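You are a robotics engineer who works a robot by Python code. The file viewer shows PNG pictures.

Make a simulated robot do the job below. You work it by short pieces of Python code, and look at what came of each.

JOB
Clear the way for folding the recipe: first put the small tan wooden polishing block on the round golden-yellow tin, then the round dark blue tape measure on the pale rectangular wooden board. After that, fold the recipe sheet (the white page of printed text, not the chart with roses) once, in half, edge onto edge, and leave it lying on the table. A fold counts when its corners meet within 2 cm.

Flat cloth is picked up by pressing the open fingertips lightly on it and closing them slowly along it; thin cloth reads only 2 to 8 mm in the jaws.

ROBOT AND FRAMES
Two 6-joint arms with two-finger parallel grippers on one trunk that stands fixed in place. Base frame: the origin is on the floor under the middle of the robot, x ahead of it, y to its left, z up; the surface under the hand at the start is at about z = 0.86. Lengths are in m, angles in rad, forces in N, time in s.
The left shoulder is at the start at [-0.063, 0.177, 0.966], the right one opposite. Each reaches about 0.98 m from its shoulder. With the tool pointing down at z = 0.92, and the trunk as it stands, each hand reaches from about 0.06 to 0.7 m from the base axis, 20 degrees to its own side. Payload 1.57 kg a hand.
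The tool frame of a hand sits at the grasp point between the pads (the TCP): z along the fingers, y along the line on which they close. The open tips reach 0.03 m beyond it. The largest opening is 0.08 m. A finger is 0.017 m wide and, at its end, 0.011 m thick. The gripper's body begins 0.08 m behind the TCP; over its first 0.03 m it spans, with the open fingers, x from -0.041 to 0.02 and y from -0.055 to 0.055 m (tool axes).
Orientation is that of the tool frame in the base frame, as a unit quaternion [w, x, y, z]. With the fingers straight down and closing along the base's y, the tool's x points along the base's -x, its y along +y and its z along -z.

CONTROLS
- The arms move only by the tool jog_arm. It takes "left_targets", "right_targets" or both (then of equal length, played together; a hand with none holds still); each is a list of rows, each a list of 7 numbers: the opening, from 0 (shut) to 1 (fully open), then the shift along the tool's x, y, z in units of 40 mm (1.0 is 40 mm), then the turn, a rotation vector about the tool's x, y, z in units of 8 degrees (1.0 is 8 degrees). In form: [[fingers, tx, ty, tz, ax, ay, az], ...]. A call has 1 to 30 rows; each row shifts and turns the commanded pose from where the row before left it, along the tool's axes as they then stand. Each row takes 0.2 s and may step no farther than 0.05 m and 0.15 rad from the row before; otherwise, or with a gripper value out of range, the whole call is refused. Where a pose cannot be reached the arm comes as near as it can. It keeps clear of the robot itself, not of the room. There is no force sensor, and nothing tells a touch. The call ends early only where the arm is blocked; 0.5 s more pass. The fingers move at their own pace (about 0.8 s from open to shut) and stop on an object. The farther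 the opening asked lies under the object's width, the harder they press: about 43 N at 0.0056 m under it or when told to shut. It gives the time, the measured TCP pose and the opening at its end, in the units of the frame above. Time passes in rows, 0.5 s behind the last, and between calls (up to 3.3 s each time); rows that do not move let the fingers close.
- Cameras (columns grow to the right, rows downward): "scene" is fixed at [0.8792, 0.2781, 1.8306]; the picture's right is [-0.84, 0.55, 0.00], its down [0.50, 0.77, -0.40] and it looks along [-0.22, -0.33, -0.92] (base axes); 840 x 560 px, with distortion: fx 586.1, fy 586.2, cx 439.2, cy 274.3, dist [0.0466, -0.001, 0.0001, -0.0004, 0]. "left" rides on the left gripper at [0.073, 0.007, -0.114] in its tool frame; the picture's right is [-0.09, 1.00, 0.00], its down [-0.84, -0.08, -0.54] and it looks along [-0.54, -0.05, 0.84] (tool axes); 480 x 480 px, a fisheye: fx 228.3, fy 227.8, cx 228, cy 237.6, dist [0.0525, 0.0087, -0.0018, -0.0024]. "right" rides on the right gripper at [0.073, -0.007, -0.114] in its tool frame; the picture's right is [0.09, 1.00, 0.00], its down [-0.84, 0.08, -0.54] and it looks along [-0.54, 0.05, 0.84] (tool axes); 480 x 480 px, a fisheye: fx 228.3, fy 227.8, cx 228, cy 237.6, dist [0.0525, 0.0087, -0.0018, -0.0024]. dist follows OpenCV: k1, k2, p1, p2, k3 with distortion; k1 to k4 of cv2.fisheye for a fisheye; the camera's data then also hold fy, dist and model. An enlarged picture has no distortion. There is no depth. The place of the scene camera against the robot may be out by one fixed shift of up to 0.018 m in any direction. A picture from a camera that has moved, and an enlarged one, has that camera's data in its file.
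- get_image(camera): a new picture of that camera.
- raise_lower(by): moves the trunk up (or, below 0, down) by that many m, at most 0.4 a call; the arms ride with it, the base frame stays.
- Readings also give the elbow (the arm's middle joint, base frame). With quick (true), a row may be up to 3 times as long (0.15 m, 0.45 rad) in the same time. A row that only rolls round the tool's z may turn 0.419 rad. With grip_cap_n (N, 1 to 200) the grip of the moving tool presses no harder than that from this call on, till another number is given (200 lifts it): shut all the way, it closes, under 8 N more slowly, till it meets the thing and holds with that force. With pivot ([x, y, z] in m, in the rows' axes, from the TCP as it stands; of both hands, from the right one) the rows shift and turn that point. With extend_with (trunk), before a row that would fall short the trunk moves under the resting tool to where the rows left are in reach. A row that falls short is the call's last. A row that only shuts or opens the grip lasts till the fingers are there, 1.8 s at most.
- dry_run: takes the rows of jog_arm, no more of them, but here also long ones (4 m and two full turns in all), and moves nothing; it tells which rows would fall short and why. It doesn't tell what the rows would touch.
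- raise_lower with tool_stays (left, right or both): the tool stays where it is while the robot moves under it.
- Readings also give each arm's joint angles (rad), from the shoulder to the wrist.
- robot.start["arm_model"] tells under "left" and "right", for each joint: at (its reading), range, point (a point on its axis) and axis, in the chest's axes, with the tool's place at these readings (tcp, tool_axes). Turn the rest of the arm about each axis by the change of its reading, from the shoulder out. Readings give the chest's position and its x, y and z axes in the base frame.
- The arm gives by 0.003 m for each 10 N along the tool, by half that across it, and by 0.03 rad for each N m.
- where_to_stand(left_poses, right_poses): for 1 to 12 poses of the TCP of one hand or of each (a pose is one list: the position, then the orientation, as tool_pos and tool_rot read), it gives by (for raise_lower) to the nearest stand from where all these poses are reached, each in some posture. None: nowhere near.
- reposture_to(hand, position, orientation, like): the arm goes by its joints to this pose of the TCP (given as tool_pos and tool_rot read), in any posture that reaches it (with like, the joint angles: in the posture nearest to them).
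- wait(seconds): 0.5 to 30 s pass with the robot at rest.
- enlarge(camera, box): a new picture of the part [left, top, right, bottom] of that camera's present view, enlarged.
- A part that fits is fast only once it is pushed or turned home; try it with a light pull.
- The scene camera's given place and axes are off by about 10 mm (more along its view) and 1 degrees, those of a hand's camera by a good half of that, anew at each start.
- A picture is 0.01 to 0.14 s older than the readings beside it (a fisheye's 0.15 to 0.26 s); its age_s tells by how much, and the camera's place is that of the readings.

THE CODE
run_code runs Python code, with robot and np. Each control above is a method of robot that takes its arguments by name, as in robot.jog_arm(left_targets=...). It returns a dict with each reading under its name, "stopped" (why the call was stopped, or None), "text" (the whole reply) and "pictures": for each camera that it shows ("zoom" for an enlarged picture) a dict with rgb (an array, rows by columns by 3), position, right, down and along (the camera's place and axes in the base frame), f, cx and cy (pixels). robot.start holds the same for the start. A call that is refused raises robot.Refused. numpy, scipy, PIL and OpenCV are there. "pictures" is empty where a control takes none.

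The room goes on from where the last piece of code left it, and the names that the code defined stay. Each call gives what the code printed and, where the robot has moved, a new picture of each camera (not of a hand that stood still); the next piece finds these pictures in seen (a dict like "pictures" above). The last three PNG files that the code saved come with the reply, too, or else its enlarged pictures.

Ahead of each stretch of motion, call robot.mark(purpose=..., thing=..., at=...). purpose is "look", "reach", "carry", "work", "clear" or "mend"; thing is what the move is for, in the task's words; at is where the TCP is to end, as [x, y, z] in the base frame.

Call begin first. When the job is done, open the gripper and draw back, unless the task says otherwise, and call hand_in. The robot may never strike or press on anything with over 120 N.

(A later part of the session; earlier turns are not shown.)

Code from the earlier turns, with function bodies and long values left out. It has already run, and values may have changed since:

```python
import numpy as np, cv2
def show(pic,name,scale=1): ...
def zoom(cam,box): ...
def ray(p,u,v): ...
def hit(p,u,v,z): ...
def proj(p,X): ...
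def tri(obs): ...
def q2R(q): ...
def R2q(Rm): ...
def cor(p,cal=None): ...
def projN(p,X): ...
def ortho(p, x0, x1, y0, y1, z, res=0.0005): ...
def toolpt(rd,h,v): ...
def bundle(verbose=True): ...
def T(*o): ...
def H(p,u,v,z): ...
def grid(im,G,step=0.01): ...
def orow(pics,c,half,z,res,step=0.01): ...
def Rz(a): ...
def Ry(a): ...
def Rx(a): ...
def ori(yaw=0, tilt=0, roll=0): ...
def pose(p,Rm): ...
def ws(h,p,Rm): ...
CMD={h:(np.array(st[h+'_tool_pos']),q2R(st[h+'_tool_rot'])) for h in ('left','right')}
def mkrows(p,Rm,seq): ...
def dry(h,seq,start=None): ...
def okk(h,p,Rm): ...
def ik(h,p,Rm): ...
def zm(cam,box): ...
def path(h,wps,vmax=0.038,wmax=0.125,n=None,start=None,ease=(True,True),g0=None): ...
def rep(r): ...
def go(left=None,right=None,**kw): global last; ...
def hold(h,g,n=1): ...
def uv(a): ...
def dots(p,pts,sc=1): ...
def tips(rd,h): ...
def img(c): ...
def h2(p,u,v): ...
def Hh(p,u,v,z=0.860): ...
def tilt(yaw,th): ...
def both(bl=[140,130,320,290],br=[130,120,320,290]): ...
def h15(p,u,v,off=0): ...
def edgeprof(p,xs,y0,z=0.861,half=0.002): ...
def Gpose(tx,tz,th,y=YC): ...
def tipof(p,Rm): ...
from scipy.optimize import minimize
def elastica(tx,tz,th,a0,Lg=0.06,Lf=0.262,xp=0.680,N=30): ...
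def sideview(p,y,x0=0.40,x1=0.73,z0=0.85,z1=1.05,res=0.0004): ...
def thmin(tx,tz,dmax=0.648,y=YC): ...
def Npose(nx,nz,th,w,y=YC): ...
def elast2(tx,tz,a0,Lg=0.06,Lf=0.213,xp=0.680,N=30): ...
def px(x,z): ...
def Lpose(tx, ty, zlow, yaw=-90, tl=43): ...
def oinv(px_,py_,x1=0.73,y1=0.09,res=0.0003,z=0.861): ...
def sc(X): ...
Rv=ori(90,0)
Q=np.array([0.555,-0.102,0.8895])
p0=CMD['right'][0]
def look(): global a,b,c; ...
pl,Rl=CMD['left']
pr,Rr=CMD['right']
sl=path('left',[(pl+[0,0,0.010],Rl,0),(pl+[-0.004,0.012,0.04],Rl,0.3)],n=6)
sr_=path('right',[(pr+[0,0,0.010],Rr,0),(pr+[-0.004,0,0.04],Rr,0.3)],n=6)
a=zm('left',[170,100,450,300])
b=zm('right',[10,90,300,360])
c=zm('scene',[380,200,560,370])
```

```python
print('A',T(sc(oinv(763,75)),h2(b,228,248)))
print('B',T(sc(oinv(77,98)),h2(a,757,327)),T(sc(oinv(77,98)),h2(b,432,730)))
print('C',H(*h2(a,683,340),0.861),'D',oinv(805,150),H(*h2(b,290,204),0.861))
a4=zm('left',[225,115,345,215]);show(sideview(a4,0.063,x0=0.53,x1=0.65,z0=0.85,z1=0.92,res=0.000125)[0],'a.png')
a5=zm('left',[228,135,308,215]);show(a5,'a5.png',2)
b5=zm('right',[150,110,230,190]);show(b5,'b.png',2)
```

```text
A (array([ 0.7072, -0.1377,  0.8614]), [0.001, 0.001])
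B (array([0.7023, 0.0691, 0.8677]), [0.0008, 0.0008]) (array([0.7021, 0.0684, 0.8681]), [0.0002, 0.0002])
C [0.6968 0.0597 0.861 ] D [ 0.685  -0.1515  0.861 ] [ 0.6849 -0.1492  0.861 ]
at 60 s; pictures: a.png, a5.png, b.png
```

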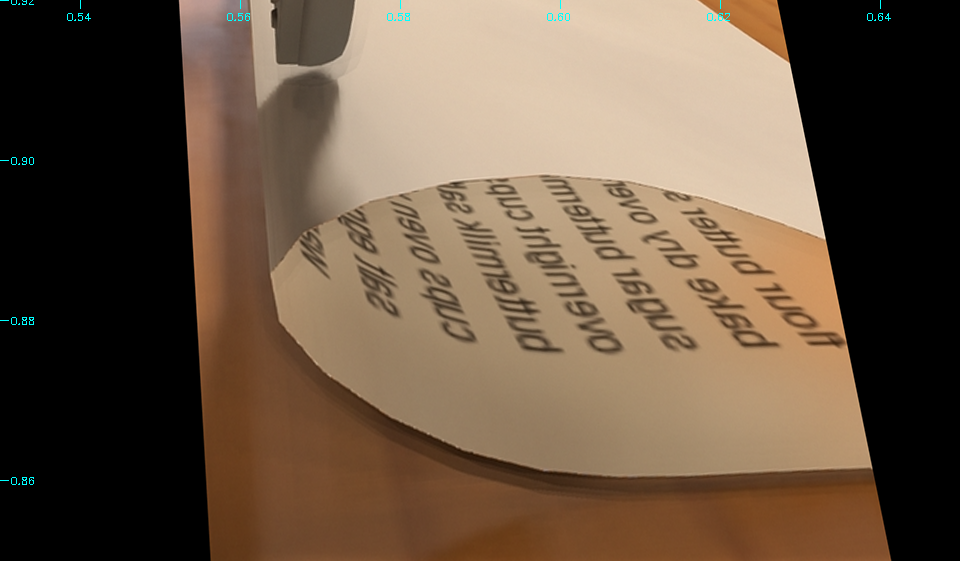

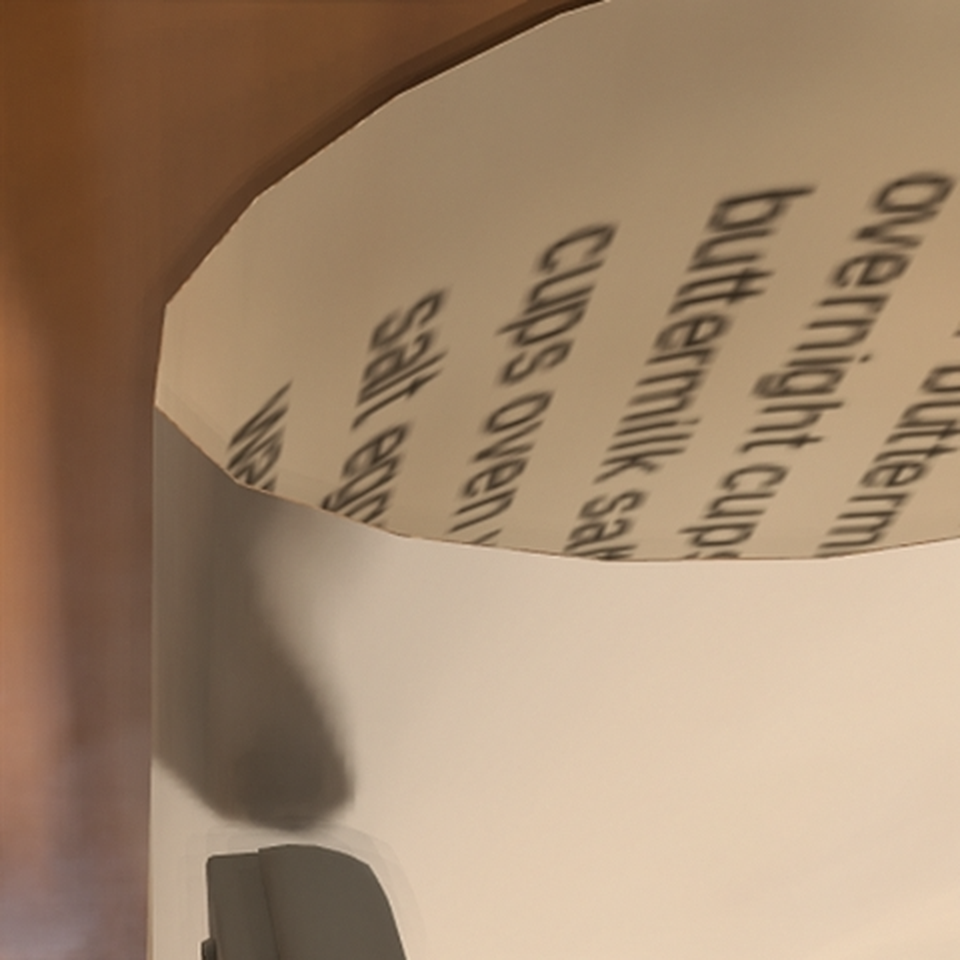

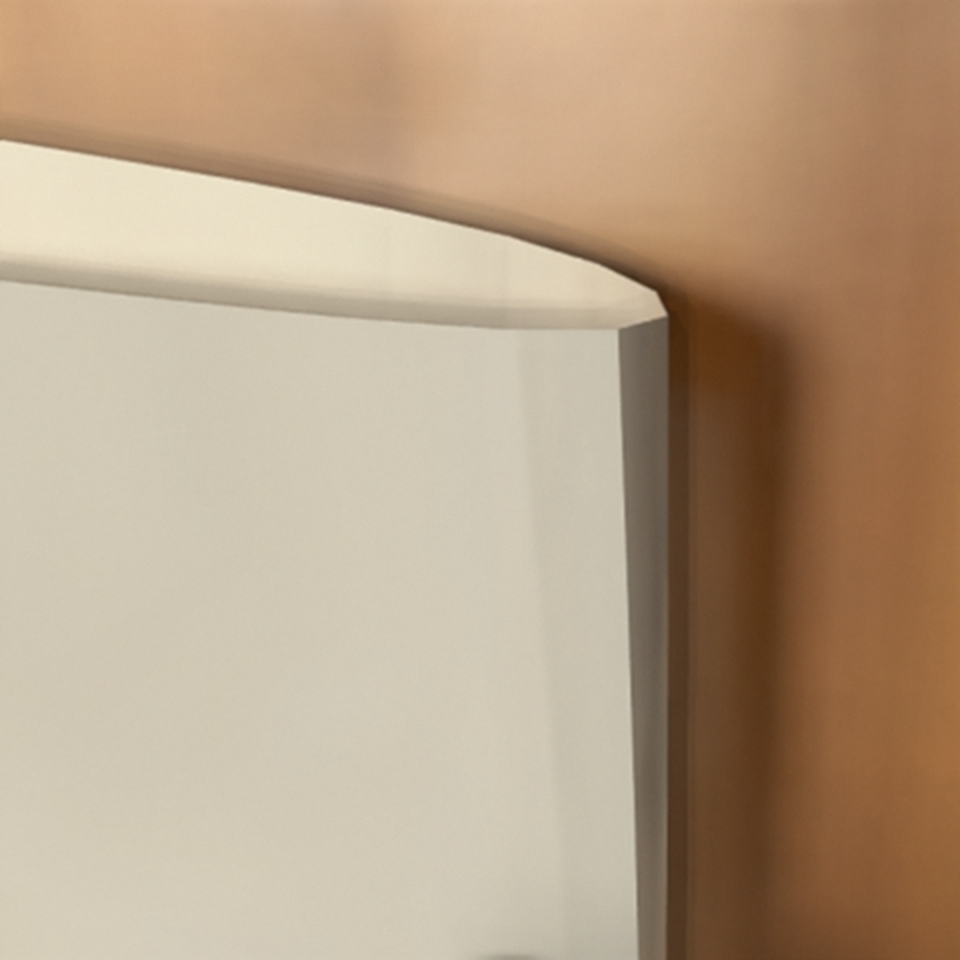

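```python
NS=14;SS=0.297/NS
def chain(a): # from the lower free edge (x=0) towards the crease and back
    x=np.r_[0,np.cumsum(SS*np.cos(a))];z=np.r_[0,np.cumsum(SS*np.sin(a))];return x,z
def solve(Lg,rest,off=None,a0=None,press=None):
    r0=np.zeros(NS-1);r0[6]=-np.radians(rest);m=np.ones(NS+1);m[0]=m[-1]=0.5
    def E(a): return (0.5*Lg**3/SS*((np.diff(a)-r0)**2).sum()+SS*(m*chain(a)[1]).sum())*1e3
    def ineq(a):
        x,z=chain(a);o=[z[1:8],z[8:]-0.001]
        if press is not None: o.append([press-(z[7]*0.25+z[8]*0.75)])
        return np.concatenate(o)*100
    cons=[{'type':'ineq','fun':ineq}]
    if off is not None: cons.append({'type':'eq','fun':lambda a:(chain(a)[0][-1]-off)*100})
    if a0 is None: a0=np.radians([180,180,180,180,175,158,138,18,0,-15,-22,-22,-18,-15])
    so=minimize(E,a0,constraints=cons,method='SLSQP',options={'maxiter':500,'ftol':1e-10});return so.x,so.fun
for Lg in (0.04,0.05,0.06,0.07):
    for rest in (60,80,96,120,150):
        a_,e=solve(Lg,rest);x,z=chain(a_)
        f0=(solve(Lg,rest,0.001,a_)[1]-solve(Lg,rest,-0.001,a_)[1])/2
        print(Lg,rest,'free offset',round(x[-1],4),'h',z.max().round(4),'crease',x[7].round(4),z[7].round(4),'turns',(-np.degrees(np.diff(a_))[4:9]).round(),'force at 0 offset',round(f0,4))
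```

```text
0.04 60 free offset -0.0025 h 0.0198 crease -0.146 0.01 turns [ -0.  28. 124.  35.  12.] force at 0 offset 0.0184
0.04 80 free offset -0.0016 h 0.0155 crease -0.147 0.0077 turns [  0.  21. 137.  29.   8.] force at 0 offset 0.0231
0.04 96 free offset -0.001 h 0.012 crease -0.1477 0.0059 turns [  0.  16. 147.  24.   5.] force at 0 offset 0.0288
0.04 120 free offset -0.0005 h 0.0072 crease -0.1483 0.0031 turns [  0.   8. 160.  17.   2.] force at 0 offset 0.0443
0.04 150 free offset -0.0001 h 0.0021 crease -0.1485 0.0 turns [ -0.  -0. 174.   7.  -1.] force at 0 offset 0.0624
0.05 60 free offset -0.0056 h 0.0257 crease -0.1459 0.0102 turns [ -0.  29. 111.  35.  18.] force at 0 offset 0.0244
0.05 80 free offset -0.0027 h 0.0189 crease -0.1466 0.0088 turns [  0.  25. 127.  29.  13.] force at 0 offset 0.0393
0.05 96 free offset -0.0016 h 0.0153 crease -0.1472 0.0073 turns [  0.  20. 138.  24.  10.] force at 0 offset 0.0476
0.05 120 free offset -0.0006 h 0.0099 crease -0.1479 0.0048 turns [  0.  13. 153.  17.   6.] force at 0 offset 0.0529
0.05 150 free offset -0.0001 h 0.0036 crease -0.1484 0.0015 turns [ -0.   4. 170.   8.   1.] force at 0 offset 0.0772
0.06 60 free offset -0.0075 h 0.0344 crease -0.1441 0.0159 turns [  9.  28. 101.  31.  19.] force at 0 offset 0.0319
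0.06 80 free offset -0.0046 h 0.0268 crease -0.1458 0.012 turns [  5.  23. 117.  26.  16.] force at 0 offset 0.0391
0.06 96 free offset -0.0028 h 0.0205 crease -0.1469 0.0088 turns [  2.  20. 130.  23.  13.] force at 0 offset 0.0473
0.06 120 free offset -0.001 h 0.0116 crease -0.1478 0.0054 turns [ -0.  15. 148.  17.   8.] force at 0 offset 0.0738
0.06 150 free offset -0.0001 h 0.0047 crease -0.1484 0.0022 turns [ -0.   6. 167.   9.   2.] force at 0 offset 0.1026
0.07 60 free offset -0.0083 h 0.0417 crease -0.144 0.0167 turns [11. 25. 94. 28. 19.] force at 0 offset 0.0364
0.07 80 free offset -0.0057 h 0.0314 crease -0.1449 0.0151 turns [ 10.  23. 112.  24.  16.] force at 0 offset 0.0578
0.07 96 free offset -0.0037 h 0.0253 crease -0.1462 0.0119 turns [  7.  19. 125.  21.  13.] force at 0 offset 0.0649
0.07 120 free offset -0.0015 h 0.0158 crease -0.1476 0.0071 turns [  3.  14. 143.  16.   9.] force at 0 offset 0.0777
0.07 150 free offset -0.0002 h 0.0055 crease -0.1483 0.0026 turns [  0.   7. 165.   9.   4.] force at 0 offset 0.1171
at 60 s; pictures: none, as the robot has not moved
```

```python
def Vp(x,y,z): return np.array([x,y,z+0.03]),Rv
robot.mark(purpose='mend',thing='recipe sheet',at=[0.548,-0.068,0.887])
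sl=path('left',[(*Lpose(0.558,0.012,0.906),0.1),(*Lpose(0.566,-0.012,0.903),0)],n=4,ease=(True,False))
sr_=path('right',[(*Vp(0.558,-0.085,0.906),0.1),(*Vp(0.566,-0.068,0.904),0)],n=4,ease=(True,False))
for xl,xr,z_ in [(0.566,0.566,0.896),(0.563,0.562,0.889),(0.558,0.556,0.883),(0.554,0.551,0.877),(0.552,0.549,0.871),(0.551,0.548,0.865),(0.551,0.548,0.860),(0.551,0.548,0.8565)]:
    sl.append((*Lpose(xl,-0.012,z_),0));sr_.append((*Vp(xr,-0.068,z_),0))
print(robot.dry_run(left_targets=mkrows(*CMD['left'],sl),right_targets=mkrows(*CMD['right'],sr_))['text'])
r=go(left=sl,right=sr_)
r=robot.wait(seconds=6);rep(r)
a=zm('left',[170,110,450,300]);b=zm('right',[10,60,300,360]);c=zm('scene',[380,200,560,370])
show(grid(*ortho(c,0.52,0.73,-0.17,0.09,0.861,0.0003)),'s.png');show(a,'a.png',2);show(b,'b.png',2)
```

```text
every row is in reach
left [0.5507 0.0018 0.8889] err mm [-0.3 -0.4  4.7] rot deg [-0.05 -0.17  0.24] w 0.0
right [ 0.5476 -0.0663  0.8907] err mm [-0.4  1.7  4.2] rot deg [-0.   -0.16 -0.16] w 0.0
stopped: None clock 62.4 chest [-0.0925, 0.0002, 0.9716]
left [0.5507 0.0019 0.8889] err mm [-0.3 -0.3  4.7] rot deg [-0.23 -0.2   0.16] w 0.0
right [ 0.5476 -0.0663  0.8907] err mm [-0.4  1.7  4.2] rot deg [-0.08 -0.41  0.  ] w 0.0
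stopped: None clock 68.8 chest [-0.0925, 0.0001, 0.9714]
at 69 s; pictures: scene, right, left, s.png, a.png, b.png
```

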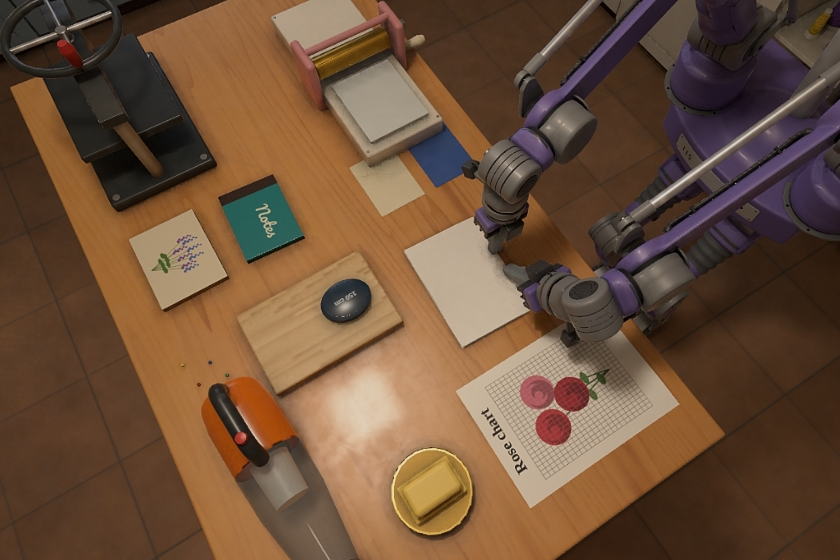

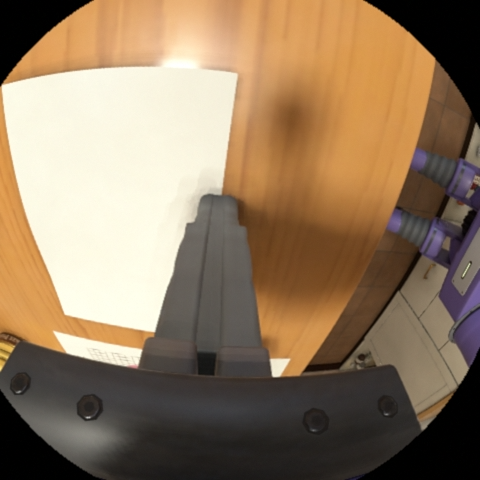

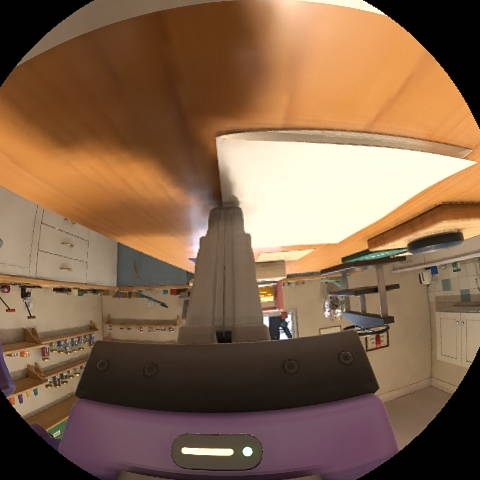

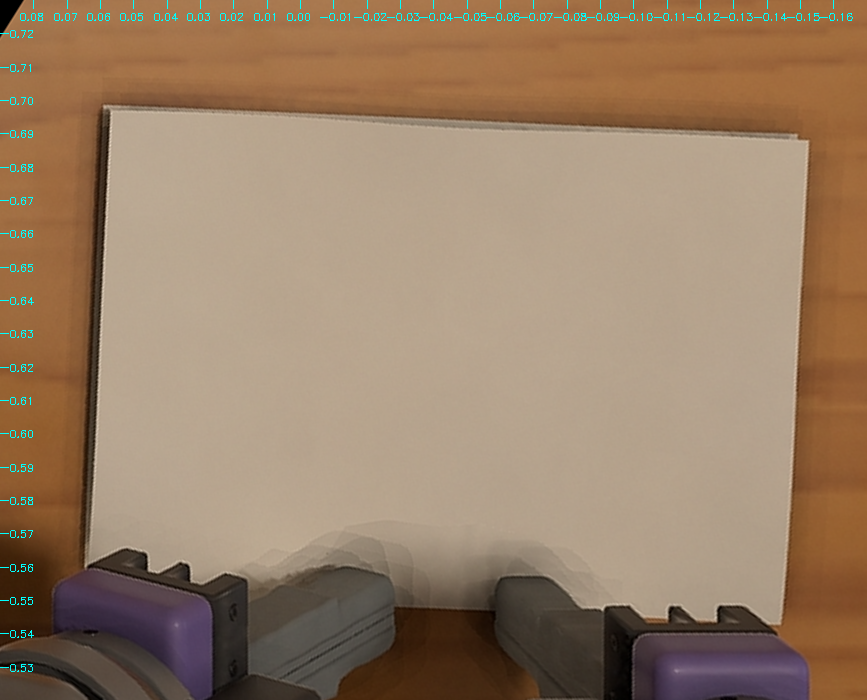

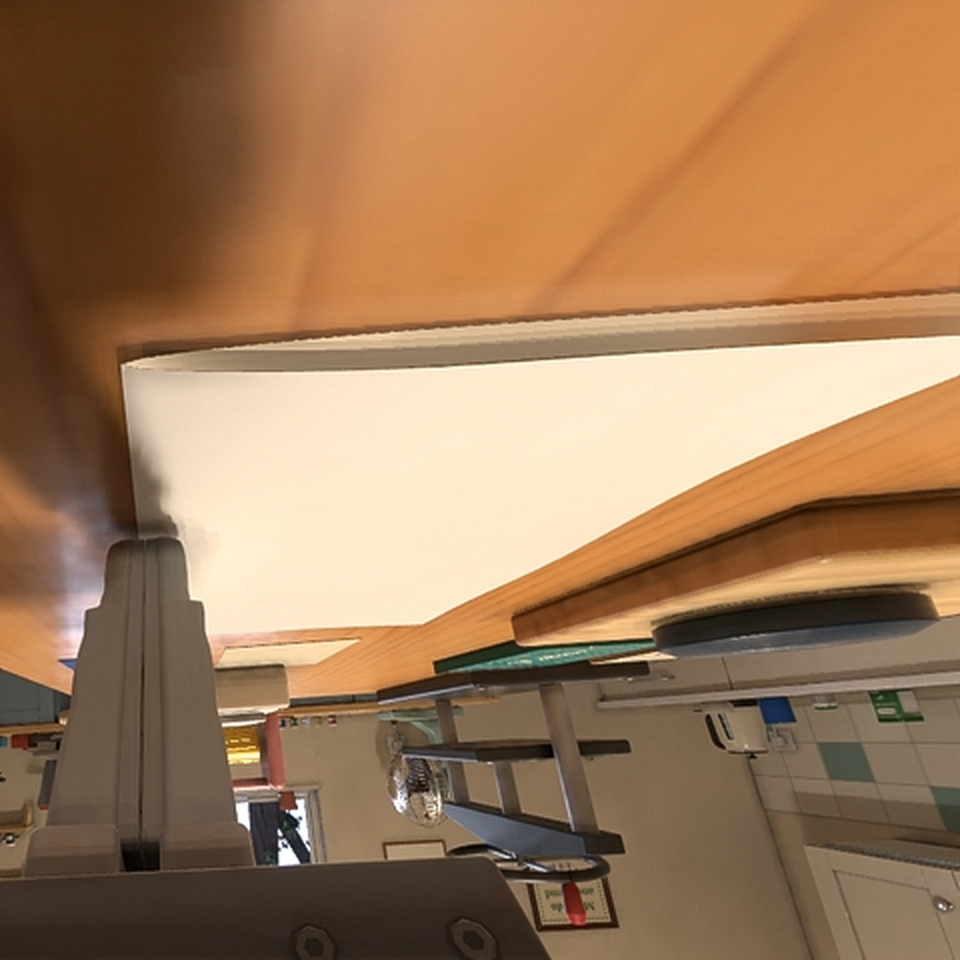

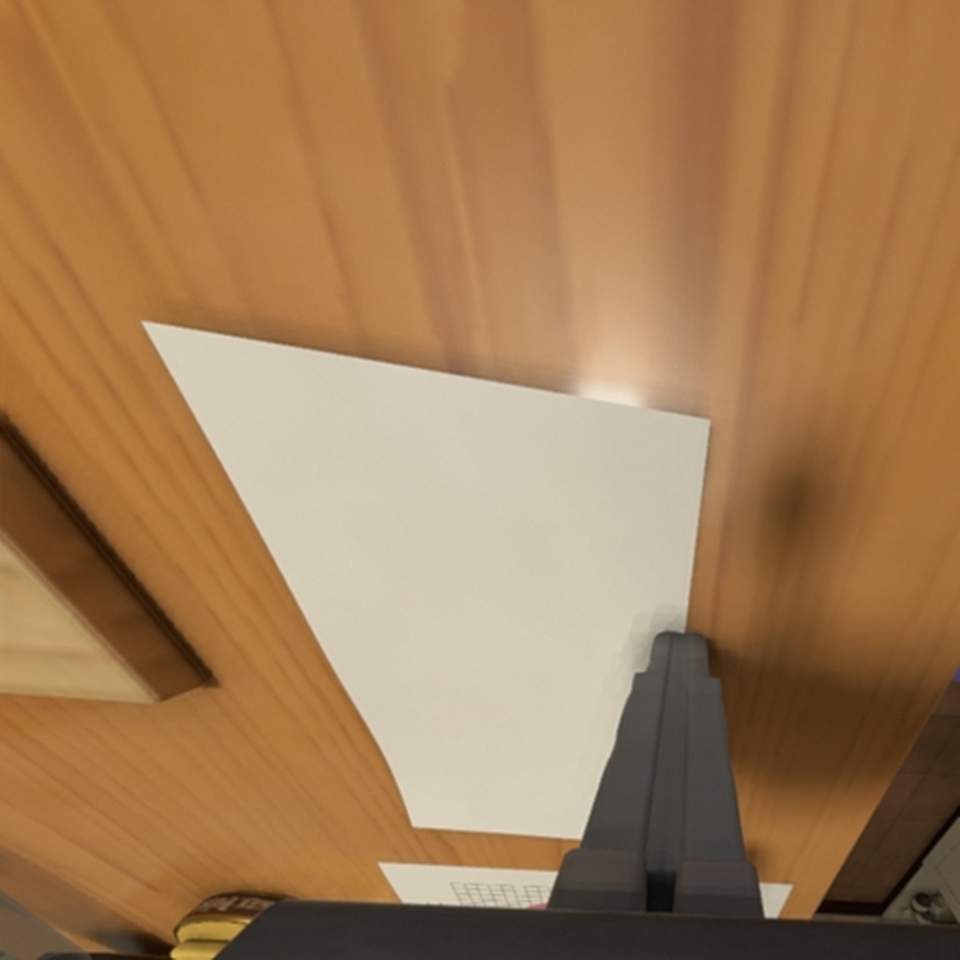

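```python
robot.mark(purpose='clear',thing='recipe sheet',at=[0.549,-0.068,0.935])
sl=[];sr_=[]
for dx,z_ in [(0,0.861),(0,0.867),(0.0005,0.877),(0.001,0.889),(0.001,0.899),(0.001,0.905)]:
    sl.append((*Lpose(0.551+dx,-0.012,z_),0));sr_.append((*Vp(0.548+dx,-0.068,z_),0))
r=go(left=sl,right=sr_)
a=zm('left',[170,80,450,280]);b=zm('right',[10,50,300,350]);c=zm('scene',[380,200,560,370])
show(grid(*ortho(c,0.52,0.73,-0.17,0.09,0.861,0.0003)),'s.png');show(a,'a.png',2);show(b,'b.png',2)
```

```text
left [0.5525 0.0023 0.9334] err mm [0.5 0.1 0.7] rot deg [0.21 0.03 0.08] w 0.0
right [ 0.5499 -0.0678  0.935 ] err mm [0.9 0.2 0. ] rot deg [ 0.08 -0.08  0.  ] w 0.0
stopped: None clock 70.3 chest [-0.0933, -0.0007, 0.9708]
at 71 s; pictures: scene, right, left, s.png, a.png, b.png
```

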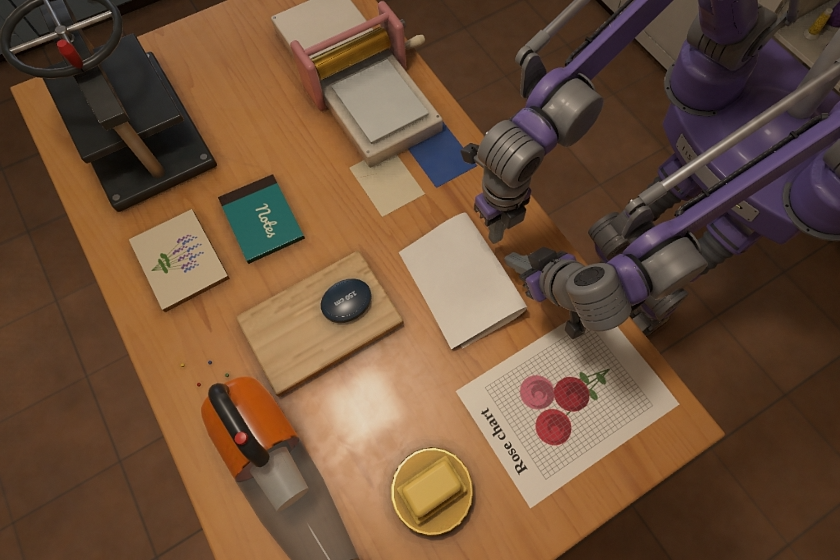

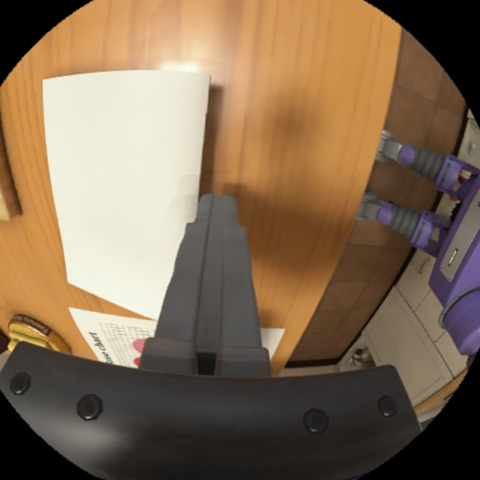

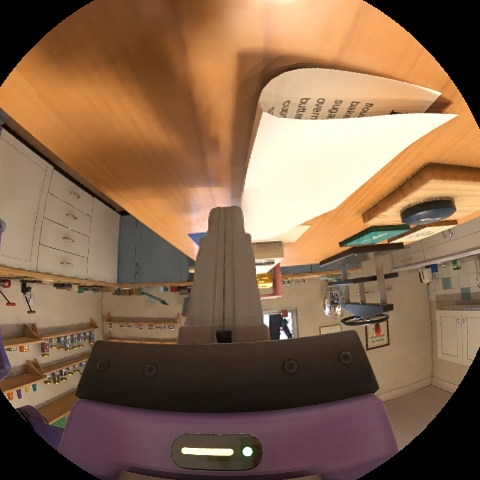

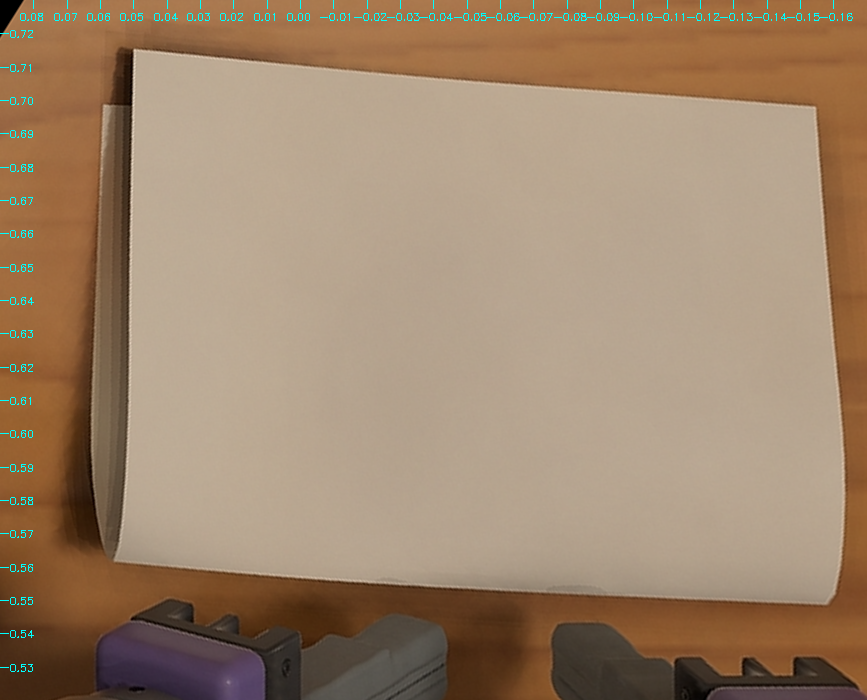

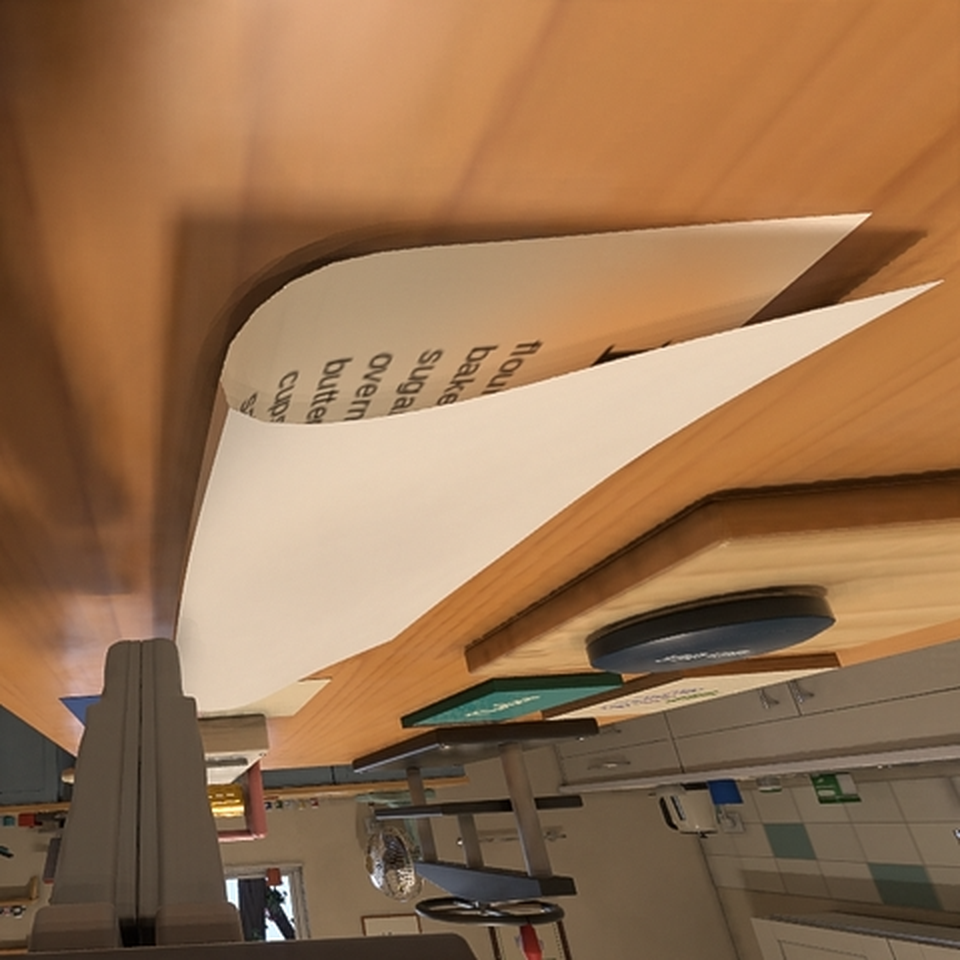

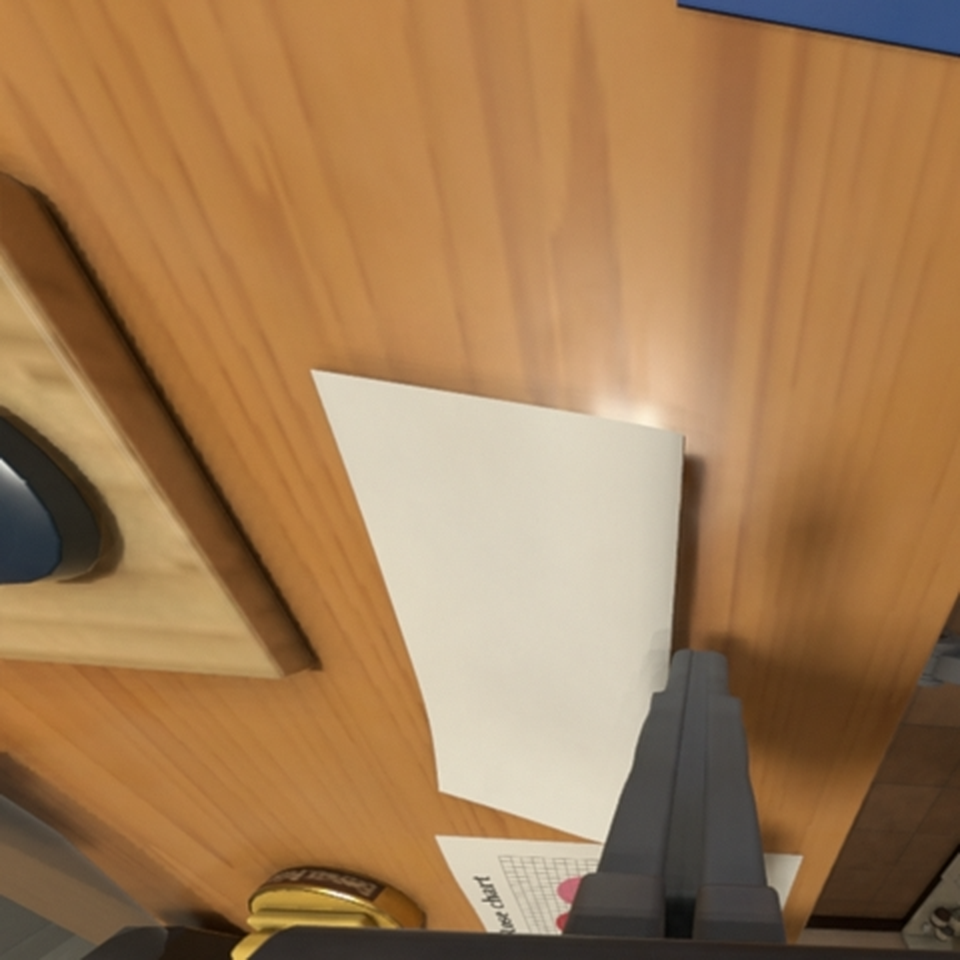

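```python
print('A',T(sc(oinv(816,106)),h2(b,311,369)))
print('B',T(sc(oinv(134,49)),h2(a,944,281)),T(sc(oinv(134,49)),h2(b,440,791)))
print('C',T(sc(oinv(104,105)),h2(a,872,212)))
a4=zm('left',[240,50,470,150]);show(sideview(a4,0.060,x0=0.54,x1=0.73,z0=0.85,z1=0.92,res=0.000125)[0],'a.png')
a5=zm('left',[245,55,325,135]);show(a5,'a5.png',2)
c5=zm('scene',[470,280,550,350]);show(c5,'s.png')
```

```text
A (array([ 0.698 , -0.1533,  0.861 ]), [0.0014, 0.0014])
B (array([0.7171, 0.0524, 0.8706]), [0.0003, 0.0003]) (array([0.7162, 0.0522, 0.8691]), [0.0007, 0.0007])
C (array([0.6986, 0.0592, 0.8606]), [0.0005, 0.0005])
at 71 s; pictures: a.png, a5.png, s.png
```

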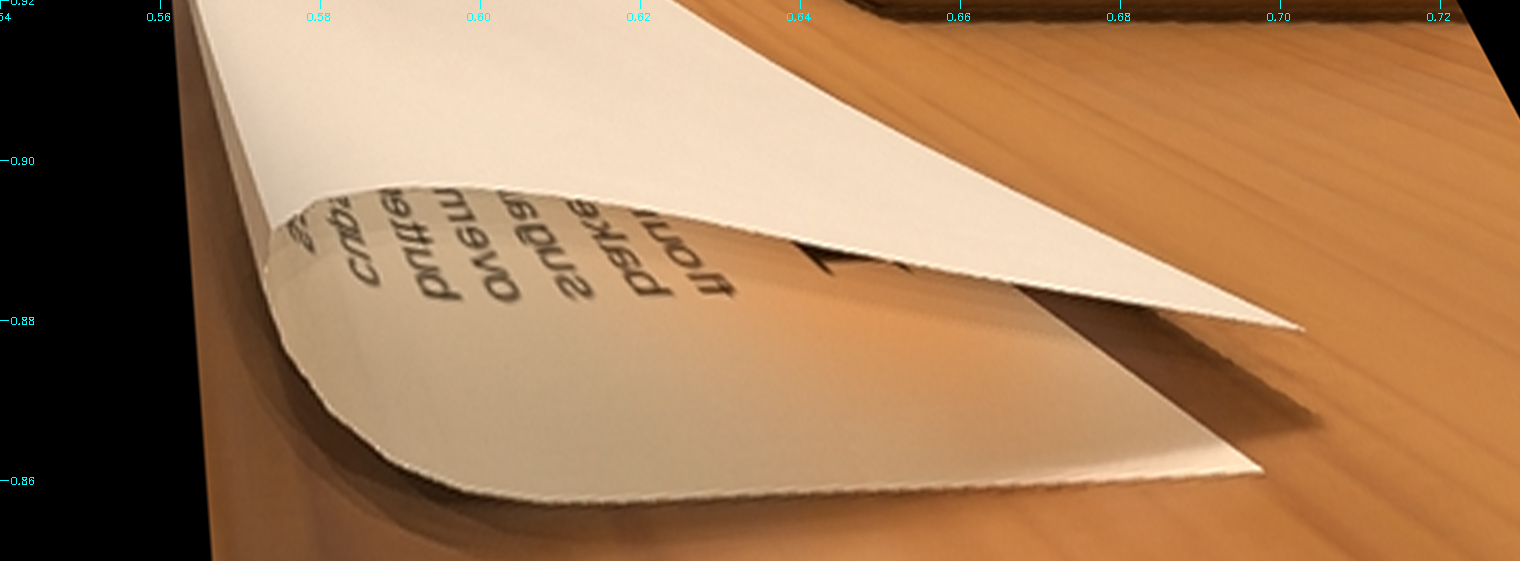

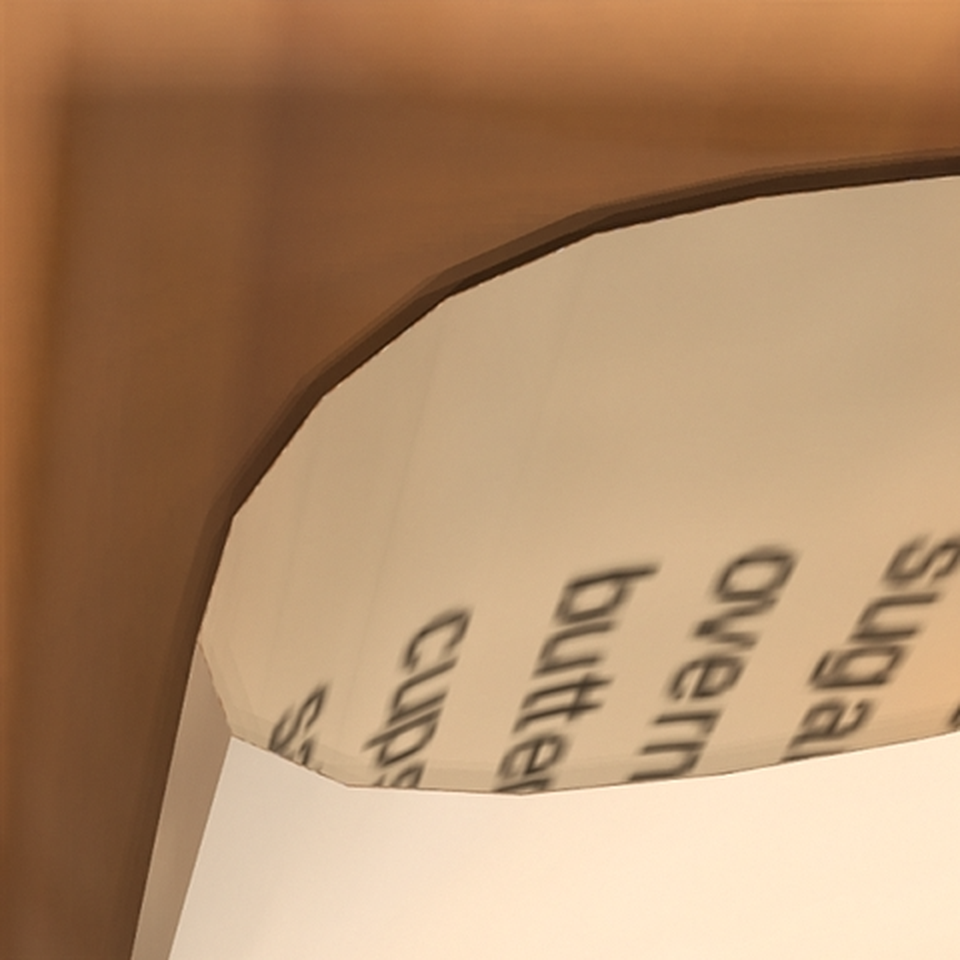

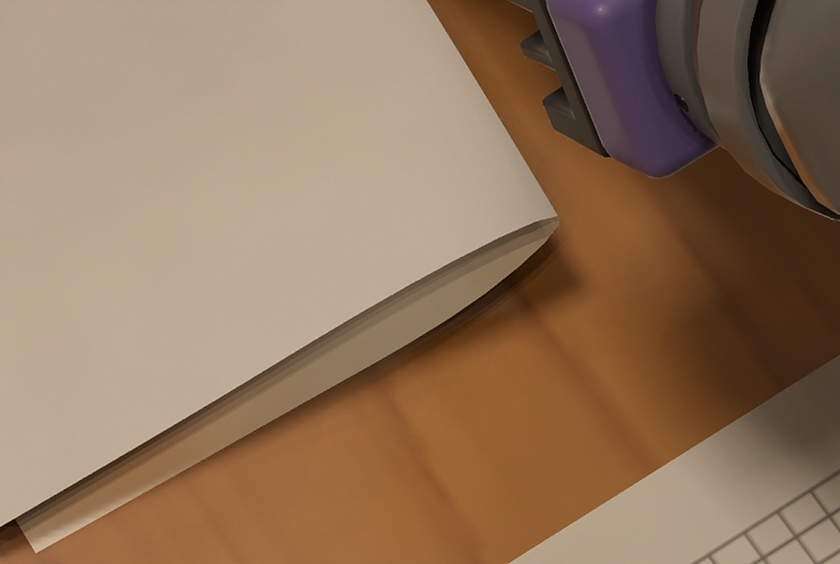

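```python
def hitplane(p,u,v,P0_,slope):
    o,d=ray(cor(p),u,v);n=np.array([slope,1,0.]);return o+d*((np.array(P0_)-o)@n)/(d@n)
bot=[(959,176),(765,197),(596,233),(445,298),(323,397),(233,517),(199,643),(231,736)]
top=[(231,736),(349,786),(522,795),(727,774),(959,732)]
Cc=[0.6986,0.0592,0.86]
pb=np.array([hitplane(*h2(a5,u,v),Cc,0.042) for u,v in bot])
sl_t=(pb[-1][1]-0.0523)/(0.7167-pb[-1][0])
pt=np.array([hitplane(*h2(a5,u,v),pb[-1],sl_t) for u,v in top])
pp=np.vstack([pb,pt[1:]]);d=np.diff(pp,axis=0)
print(pp);print('len',(np.linalg.norm(d,axis=1)*1000).round(1));ang=np.degrees(np.unwrap(np.arctan2(d[:,2],d[:,0])));print('dir',ang.round(),'turn',(-np.diff(ang)).round())
print('arc from C to crease',np.linalg.norm(pb[0]-Cc)+np.linalg.norm(np.diff(pb,axis=0),axis=1).sum(),'crease to B',np.linalg.norm(np.diff(pt,axis=0),axis=1).sum()+np.linalg.norm(pt[-1]-[0.7167,0.0523,0.87]))
b5=zm('right',[20,50,230,130]);show(b5,'b.png',2)
a6=zm('left',[230,150,400,260]);show(a6,'a.png',2)
```

```text
[[0.6168 0.0626 0.8613]
 [0.606  0.0631 0.8619]
 [0.5964 0.0635 0.8637]
 [0.5876 0.0639 0.8676]
 [0.5802 0.0642 0.874 ]
 [0.5746 0.0644 0.8817]
 [0.5721 0.0645 0.8897]
 [0.5731 0.0645 0.8957]
 [0.5787 0.064  0.8989]
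 [0.5874 0.0633 0.8998]
 [0.598  0.0624 0.8989]
 [0.6104 0.0613 0.8967]]
len [10.8  9.8  9.7  9.8  9.5  8.4  6.   6.5  8.7 10.7 12.6]
dir [177. 169. 156. 139. 126. 108.  80.  30.   6.  -5. -10.] turn [ 8. 14. 17. 13. 18. 28. 50. 24. 11.  5.]
arc from C to crease 0.14582864004235838 crease to B 0.14850491835314783
at 71 s; pictures: b.png, a.png
```

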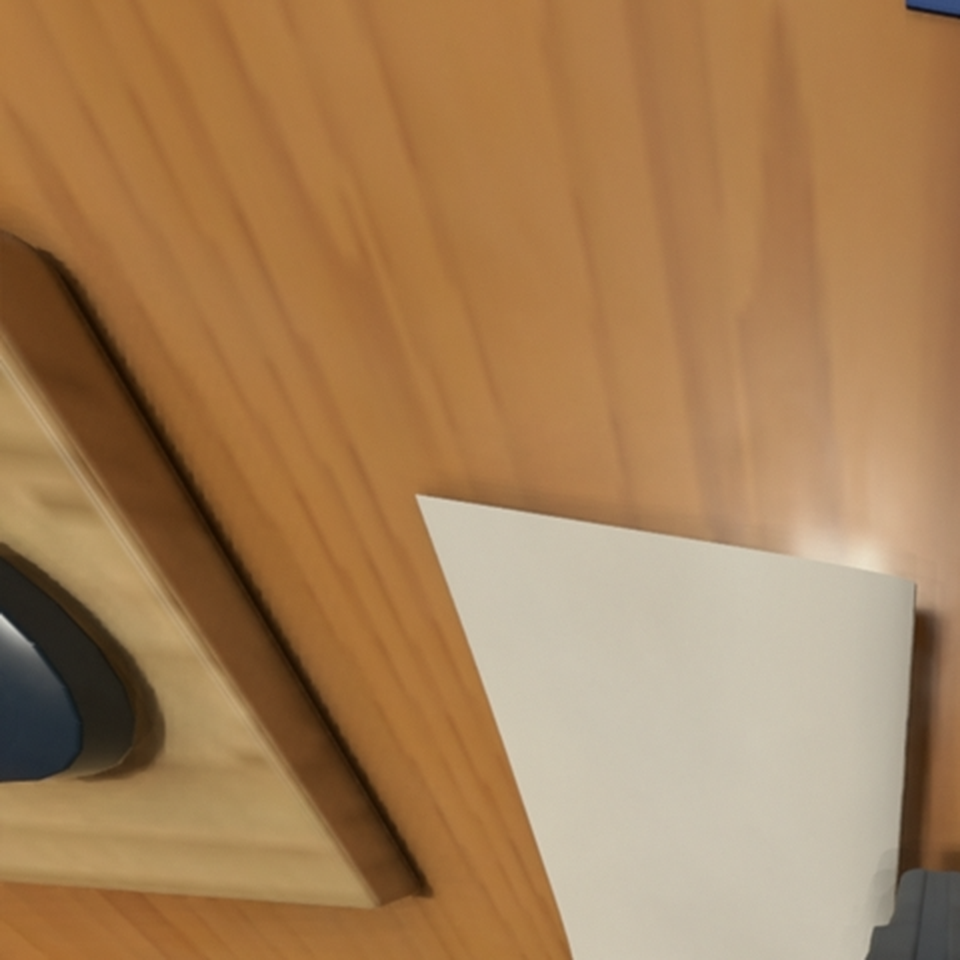

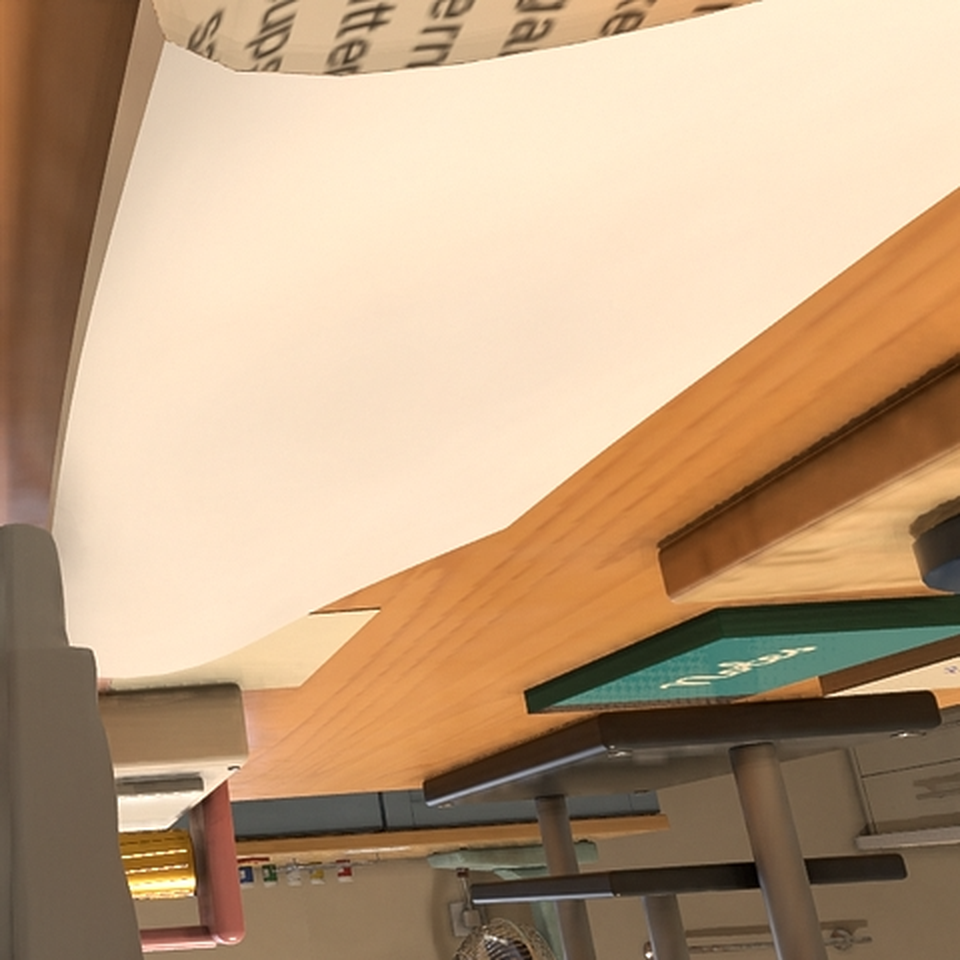

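```python
for Lg in (0.045,0.055,0.065,0.075):
    for rest in (60,80,100):
        out=[]
        a0=None
        for off in (0.013,0.0,-0.005):
            a_,e=solve(Lg,rest,off,a0);a0=a_;x,z=chain(a_)
            f0=(solve(Lg,rest,off+0.0005,a_)[1]-solve(Lg,rest,off-0.0005,a_)[1])
            tn=-np.degrees(np.diff(a_));M=Lg**3/SS*np.radians(tn[7]);R_=(SS*(x[9:]-x[8]).sum()-0.5*SS*(x[-1]-x[8])-M+f0*(0-z[8]))/(x[-1]-x[8])
            out.append('off %.3f h %.3f zc %.3f %s F %.3f R %.3f'%(off,z.max(),z[7],tn[3:9].round().astype(int),f0,R_))
        print(Lg,rest,' | '.join(out[:2]))
```

```text
0.045 60 off 0.013 h 0.029 zc 0.029 [  0  23  53 105  18   4] F 0.057 R 0.038 | off 0.000 h 0.022 zc 0.013 [  0   0  37 118  31  11] F 0.029 R 0.040
0.045 80 off 0.013 h 0.029 zc 0.029 [  0  24  50 115  12   0] F 0.089 R 0.037 | off 0.000 h 0.017 zc 0.010 [  0   0  30 132  26   8] F 0.031 R 0.044
0.045 100 off 0.013 h 0.030 zc 0.030 [  0  26  46 123   6  -2] F 0.124 R 0.035 | off 0.000 h 0.013 zc 0.008 [  0   0  22 145  20   5] F 0.036 R 0.048
0.055 60 off 0.013 h 0.034 zc 0.031 [ 1 28 44 99 20  7] F 0.076 R 0.021 | off 0.000 h 0.030 zc 0.019 [  0  11  34 106  29  14] F 0.026 R 0.026
0.055 80 off 0.013 h 0.031 zc 0.031 [  1  28  41 111  13   4] F 0.118 R 0.019 | off 0.000 h 0.023 zc 0.015 [  0   6  29 122  25  11] F 0.035 R 0.030
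0.055 100 off 0.013 h 0.032 zc 0.032 [  2  30  37 121   7   1] F 0.166 R 0.017 | off 0.000 h 0.016 zc 0.010 [  0   2  24 138  20   8] F 0.053 R 0.035
0.065 60 off 0.013 h 0.042 zc 0.038 [11 28 37 94 20 10] F 0.074 R 0.001 | off 0.000 h 0.035 zc 0.023 [ 0 18 33 99 26 15] F 0.041 R 0.005
0.065 80 off 0.013 h 0.037 zc 0.036 [ 10  27  33 108  14   6] F 0.121 R 0.000 | off 0.000 h 0.028 zc 0.019 [  0  13  27 115  22  12] F 0.048 R 0.013
0.065 100 off 0.013 h 0.036 zc 0.036 [ 11  26  29 120   9   3] F 0.181 R -0.003 | off 0.000 h 0.021 zc 0.014 [  0   8  22 131  19  10] F 0.056 R 0.021
0.075 60 off 0.013 h 0.048 zc 0.037 [13 24 29 89 19 11] F 0.084 R -0.019 | off 0.000 h 0.048 zc 0.024 [ 4 16 26 91 23 15] F 0.043 R -0.013
0.075 80 off 0.013 h 0.040 zc 0.036 [ 13  23  27 105  15   8] F 0.131 R -0.019 | off 0.000 h 0.035 zc 0.020 [  2  14  24 109  21  13] F 0.049 R -0.006
0.075 100 off 0.013 h 0.036 zc 0.036 [ 13  22  24 118   9   4] F 0.203 R -0.022 | off 0.000 h 0.024 zc 0.016 [  0  12  22 127  17  10] F 0.080 R 0.001
at 71 s; pictures: none, as the robot has not moved
```

```python
robot.mark(purpose='mend',thing='recipe sheet',at=[0.618,-0.043,0.906])
sr_=path('right',[(*Vp(0.575,-0.062,0.912),0),(*Vp(0.62,-0.051,0.906),0),(*Vp(0.635,-0.047,0.890),0),(*Vp(0.635,-0.047,0.878),0)],vmax=0.02)
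sr_+= [(*Vp(0.635-0.017*k,-0.047+0.004*k,0.878-0.002*min(1,2*k)),0) for k in (0.15,0.4,0.65,0.87,1.0)]
sl=path('left',[(*Lpose(0.56,0.025,0.92),0.2),(*Lpose(0.595,0.10,0.93),1.0)],n=10)
print(len(sr_),robot.dry_run(left_targets=mkrows(*CMD['left'],sl+[sl[-1]]*(len(sr_)-10)),right_targets=mkrows(*CMD['right'],sr_))['text'])
r=go(left=sl,right=sr_)
def look():
    global a,b,c
    a=zm('left',[160,100,340,260]);b=zm('right',[90,20,390,330]);c=zm('scene',[380,200,560,370])
    show(grid(*ortho(c,0.52,0.73,-0.17,0.09,0.861,0.0003)),'s.png');show(a,'a.png',2);show(b,'b.png',2)
look()
```

```text
13 every row is in reach
left [0.5944 0.114  0.9585] err mm [-0.6 -0.2  0.8] rot deg [ 0.18 -0.15  0.06] w 0.08
right [ 0.6193 -0.0413  0.9064] err mm [1.3 1.7 0.4] rot deg [ 0.08 -0.08  0.  ] w 0.0
stopped: None clock 73.6 chest [-0.0933, -0.0007, 0.9708]
at 74 s; pictures: scene, right, left, s.png, a.png, b.png
```

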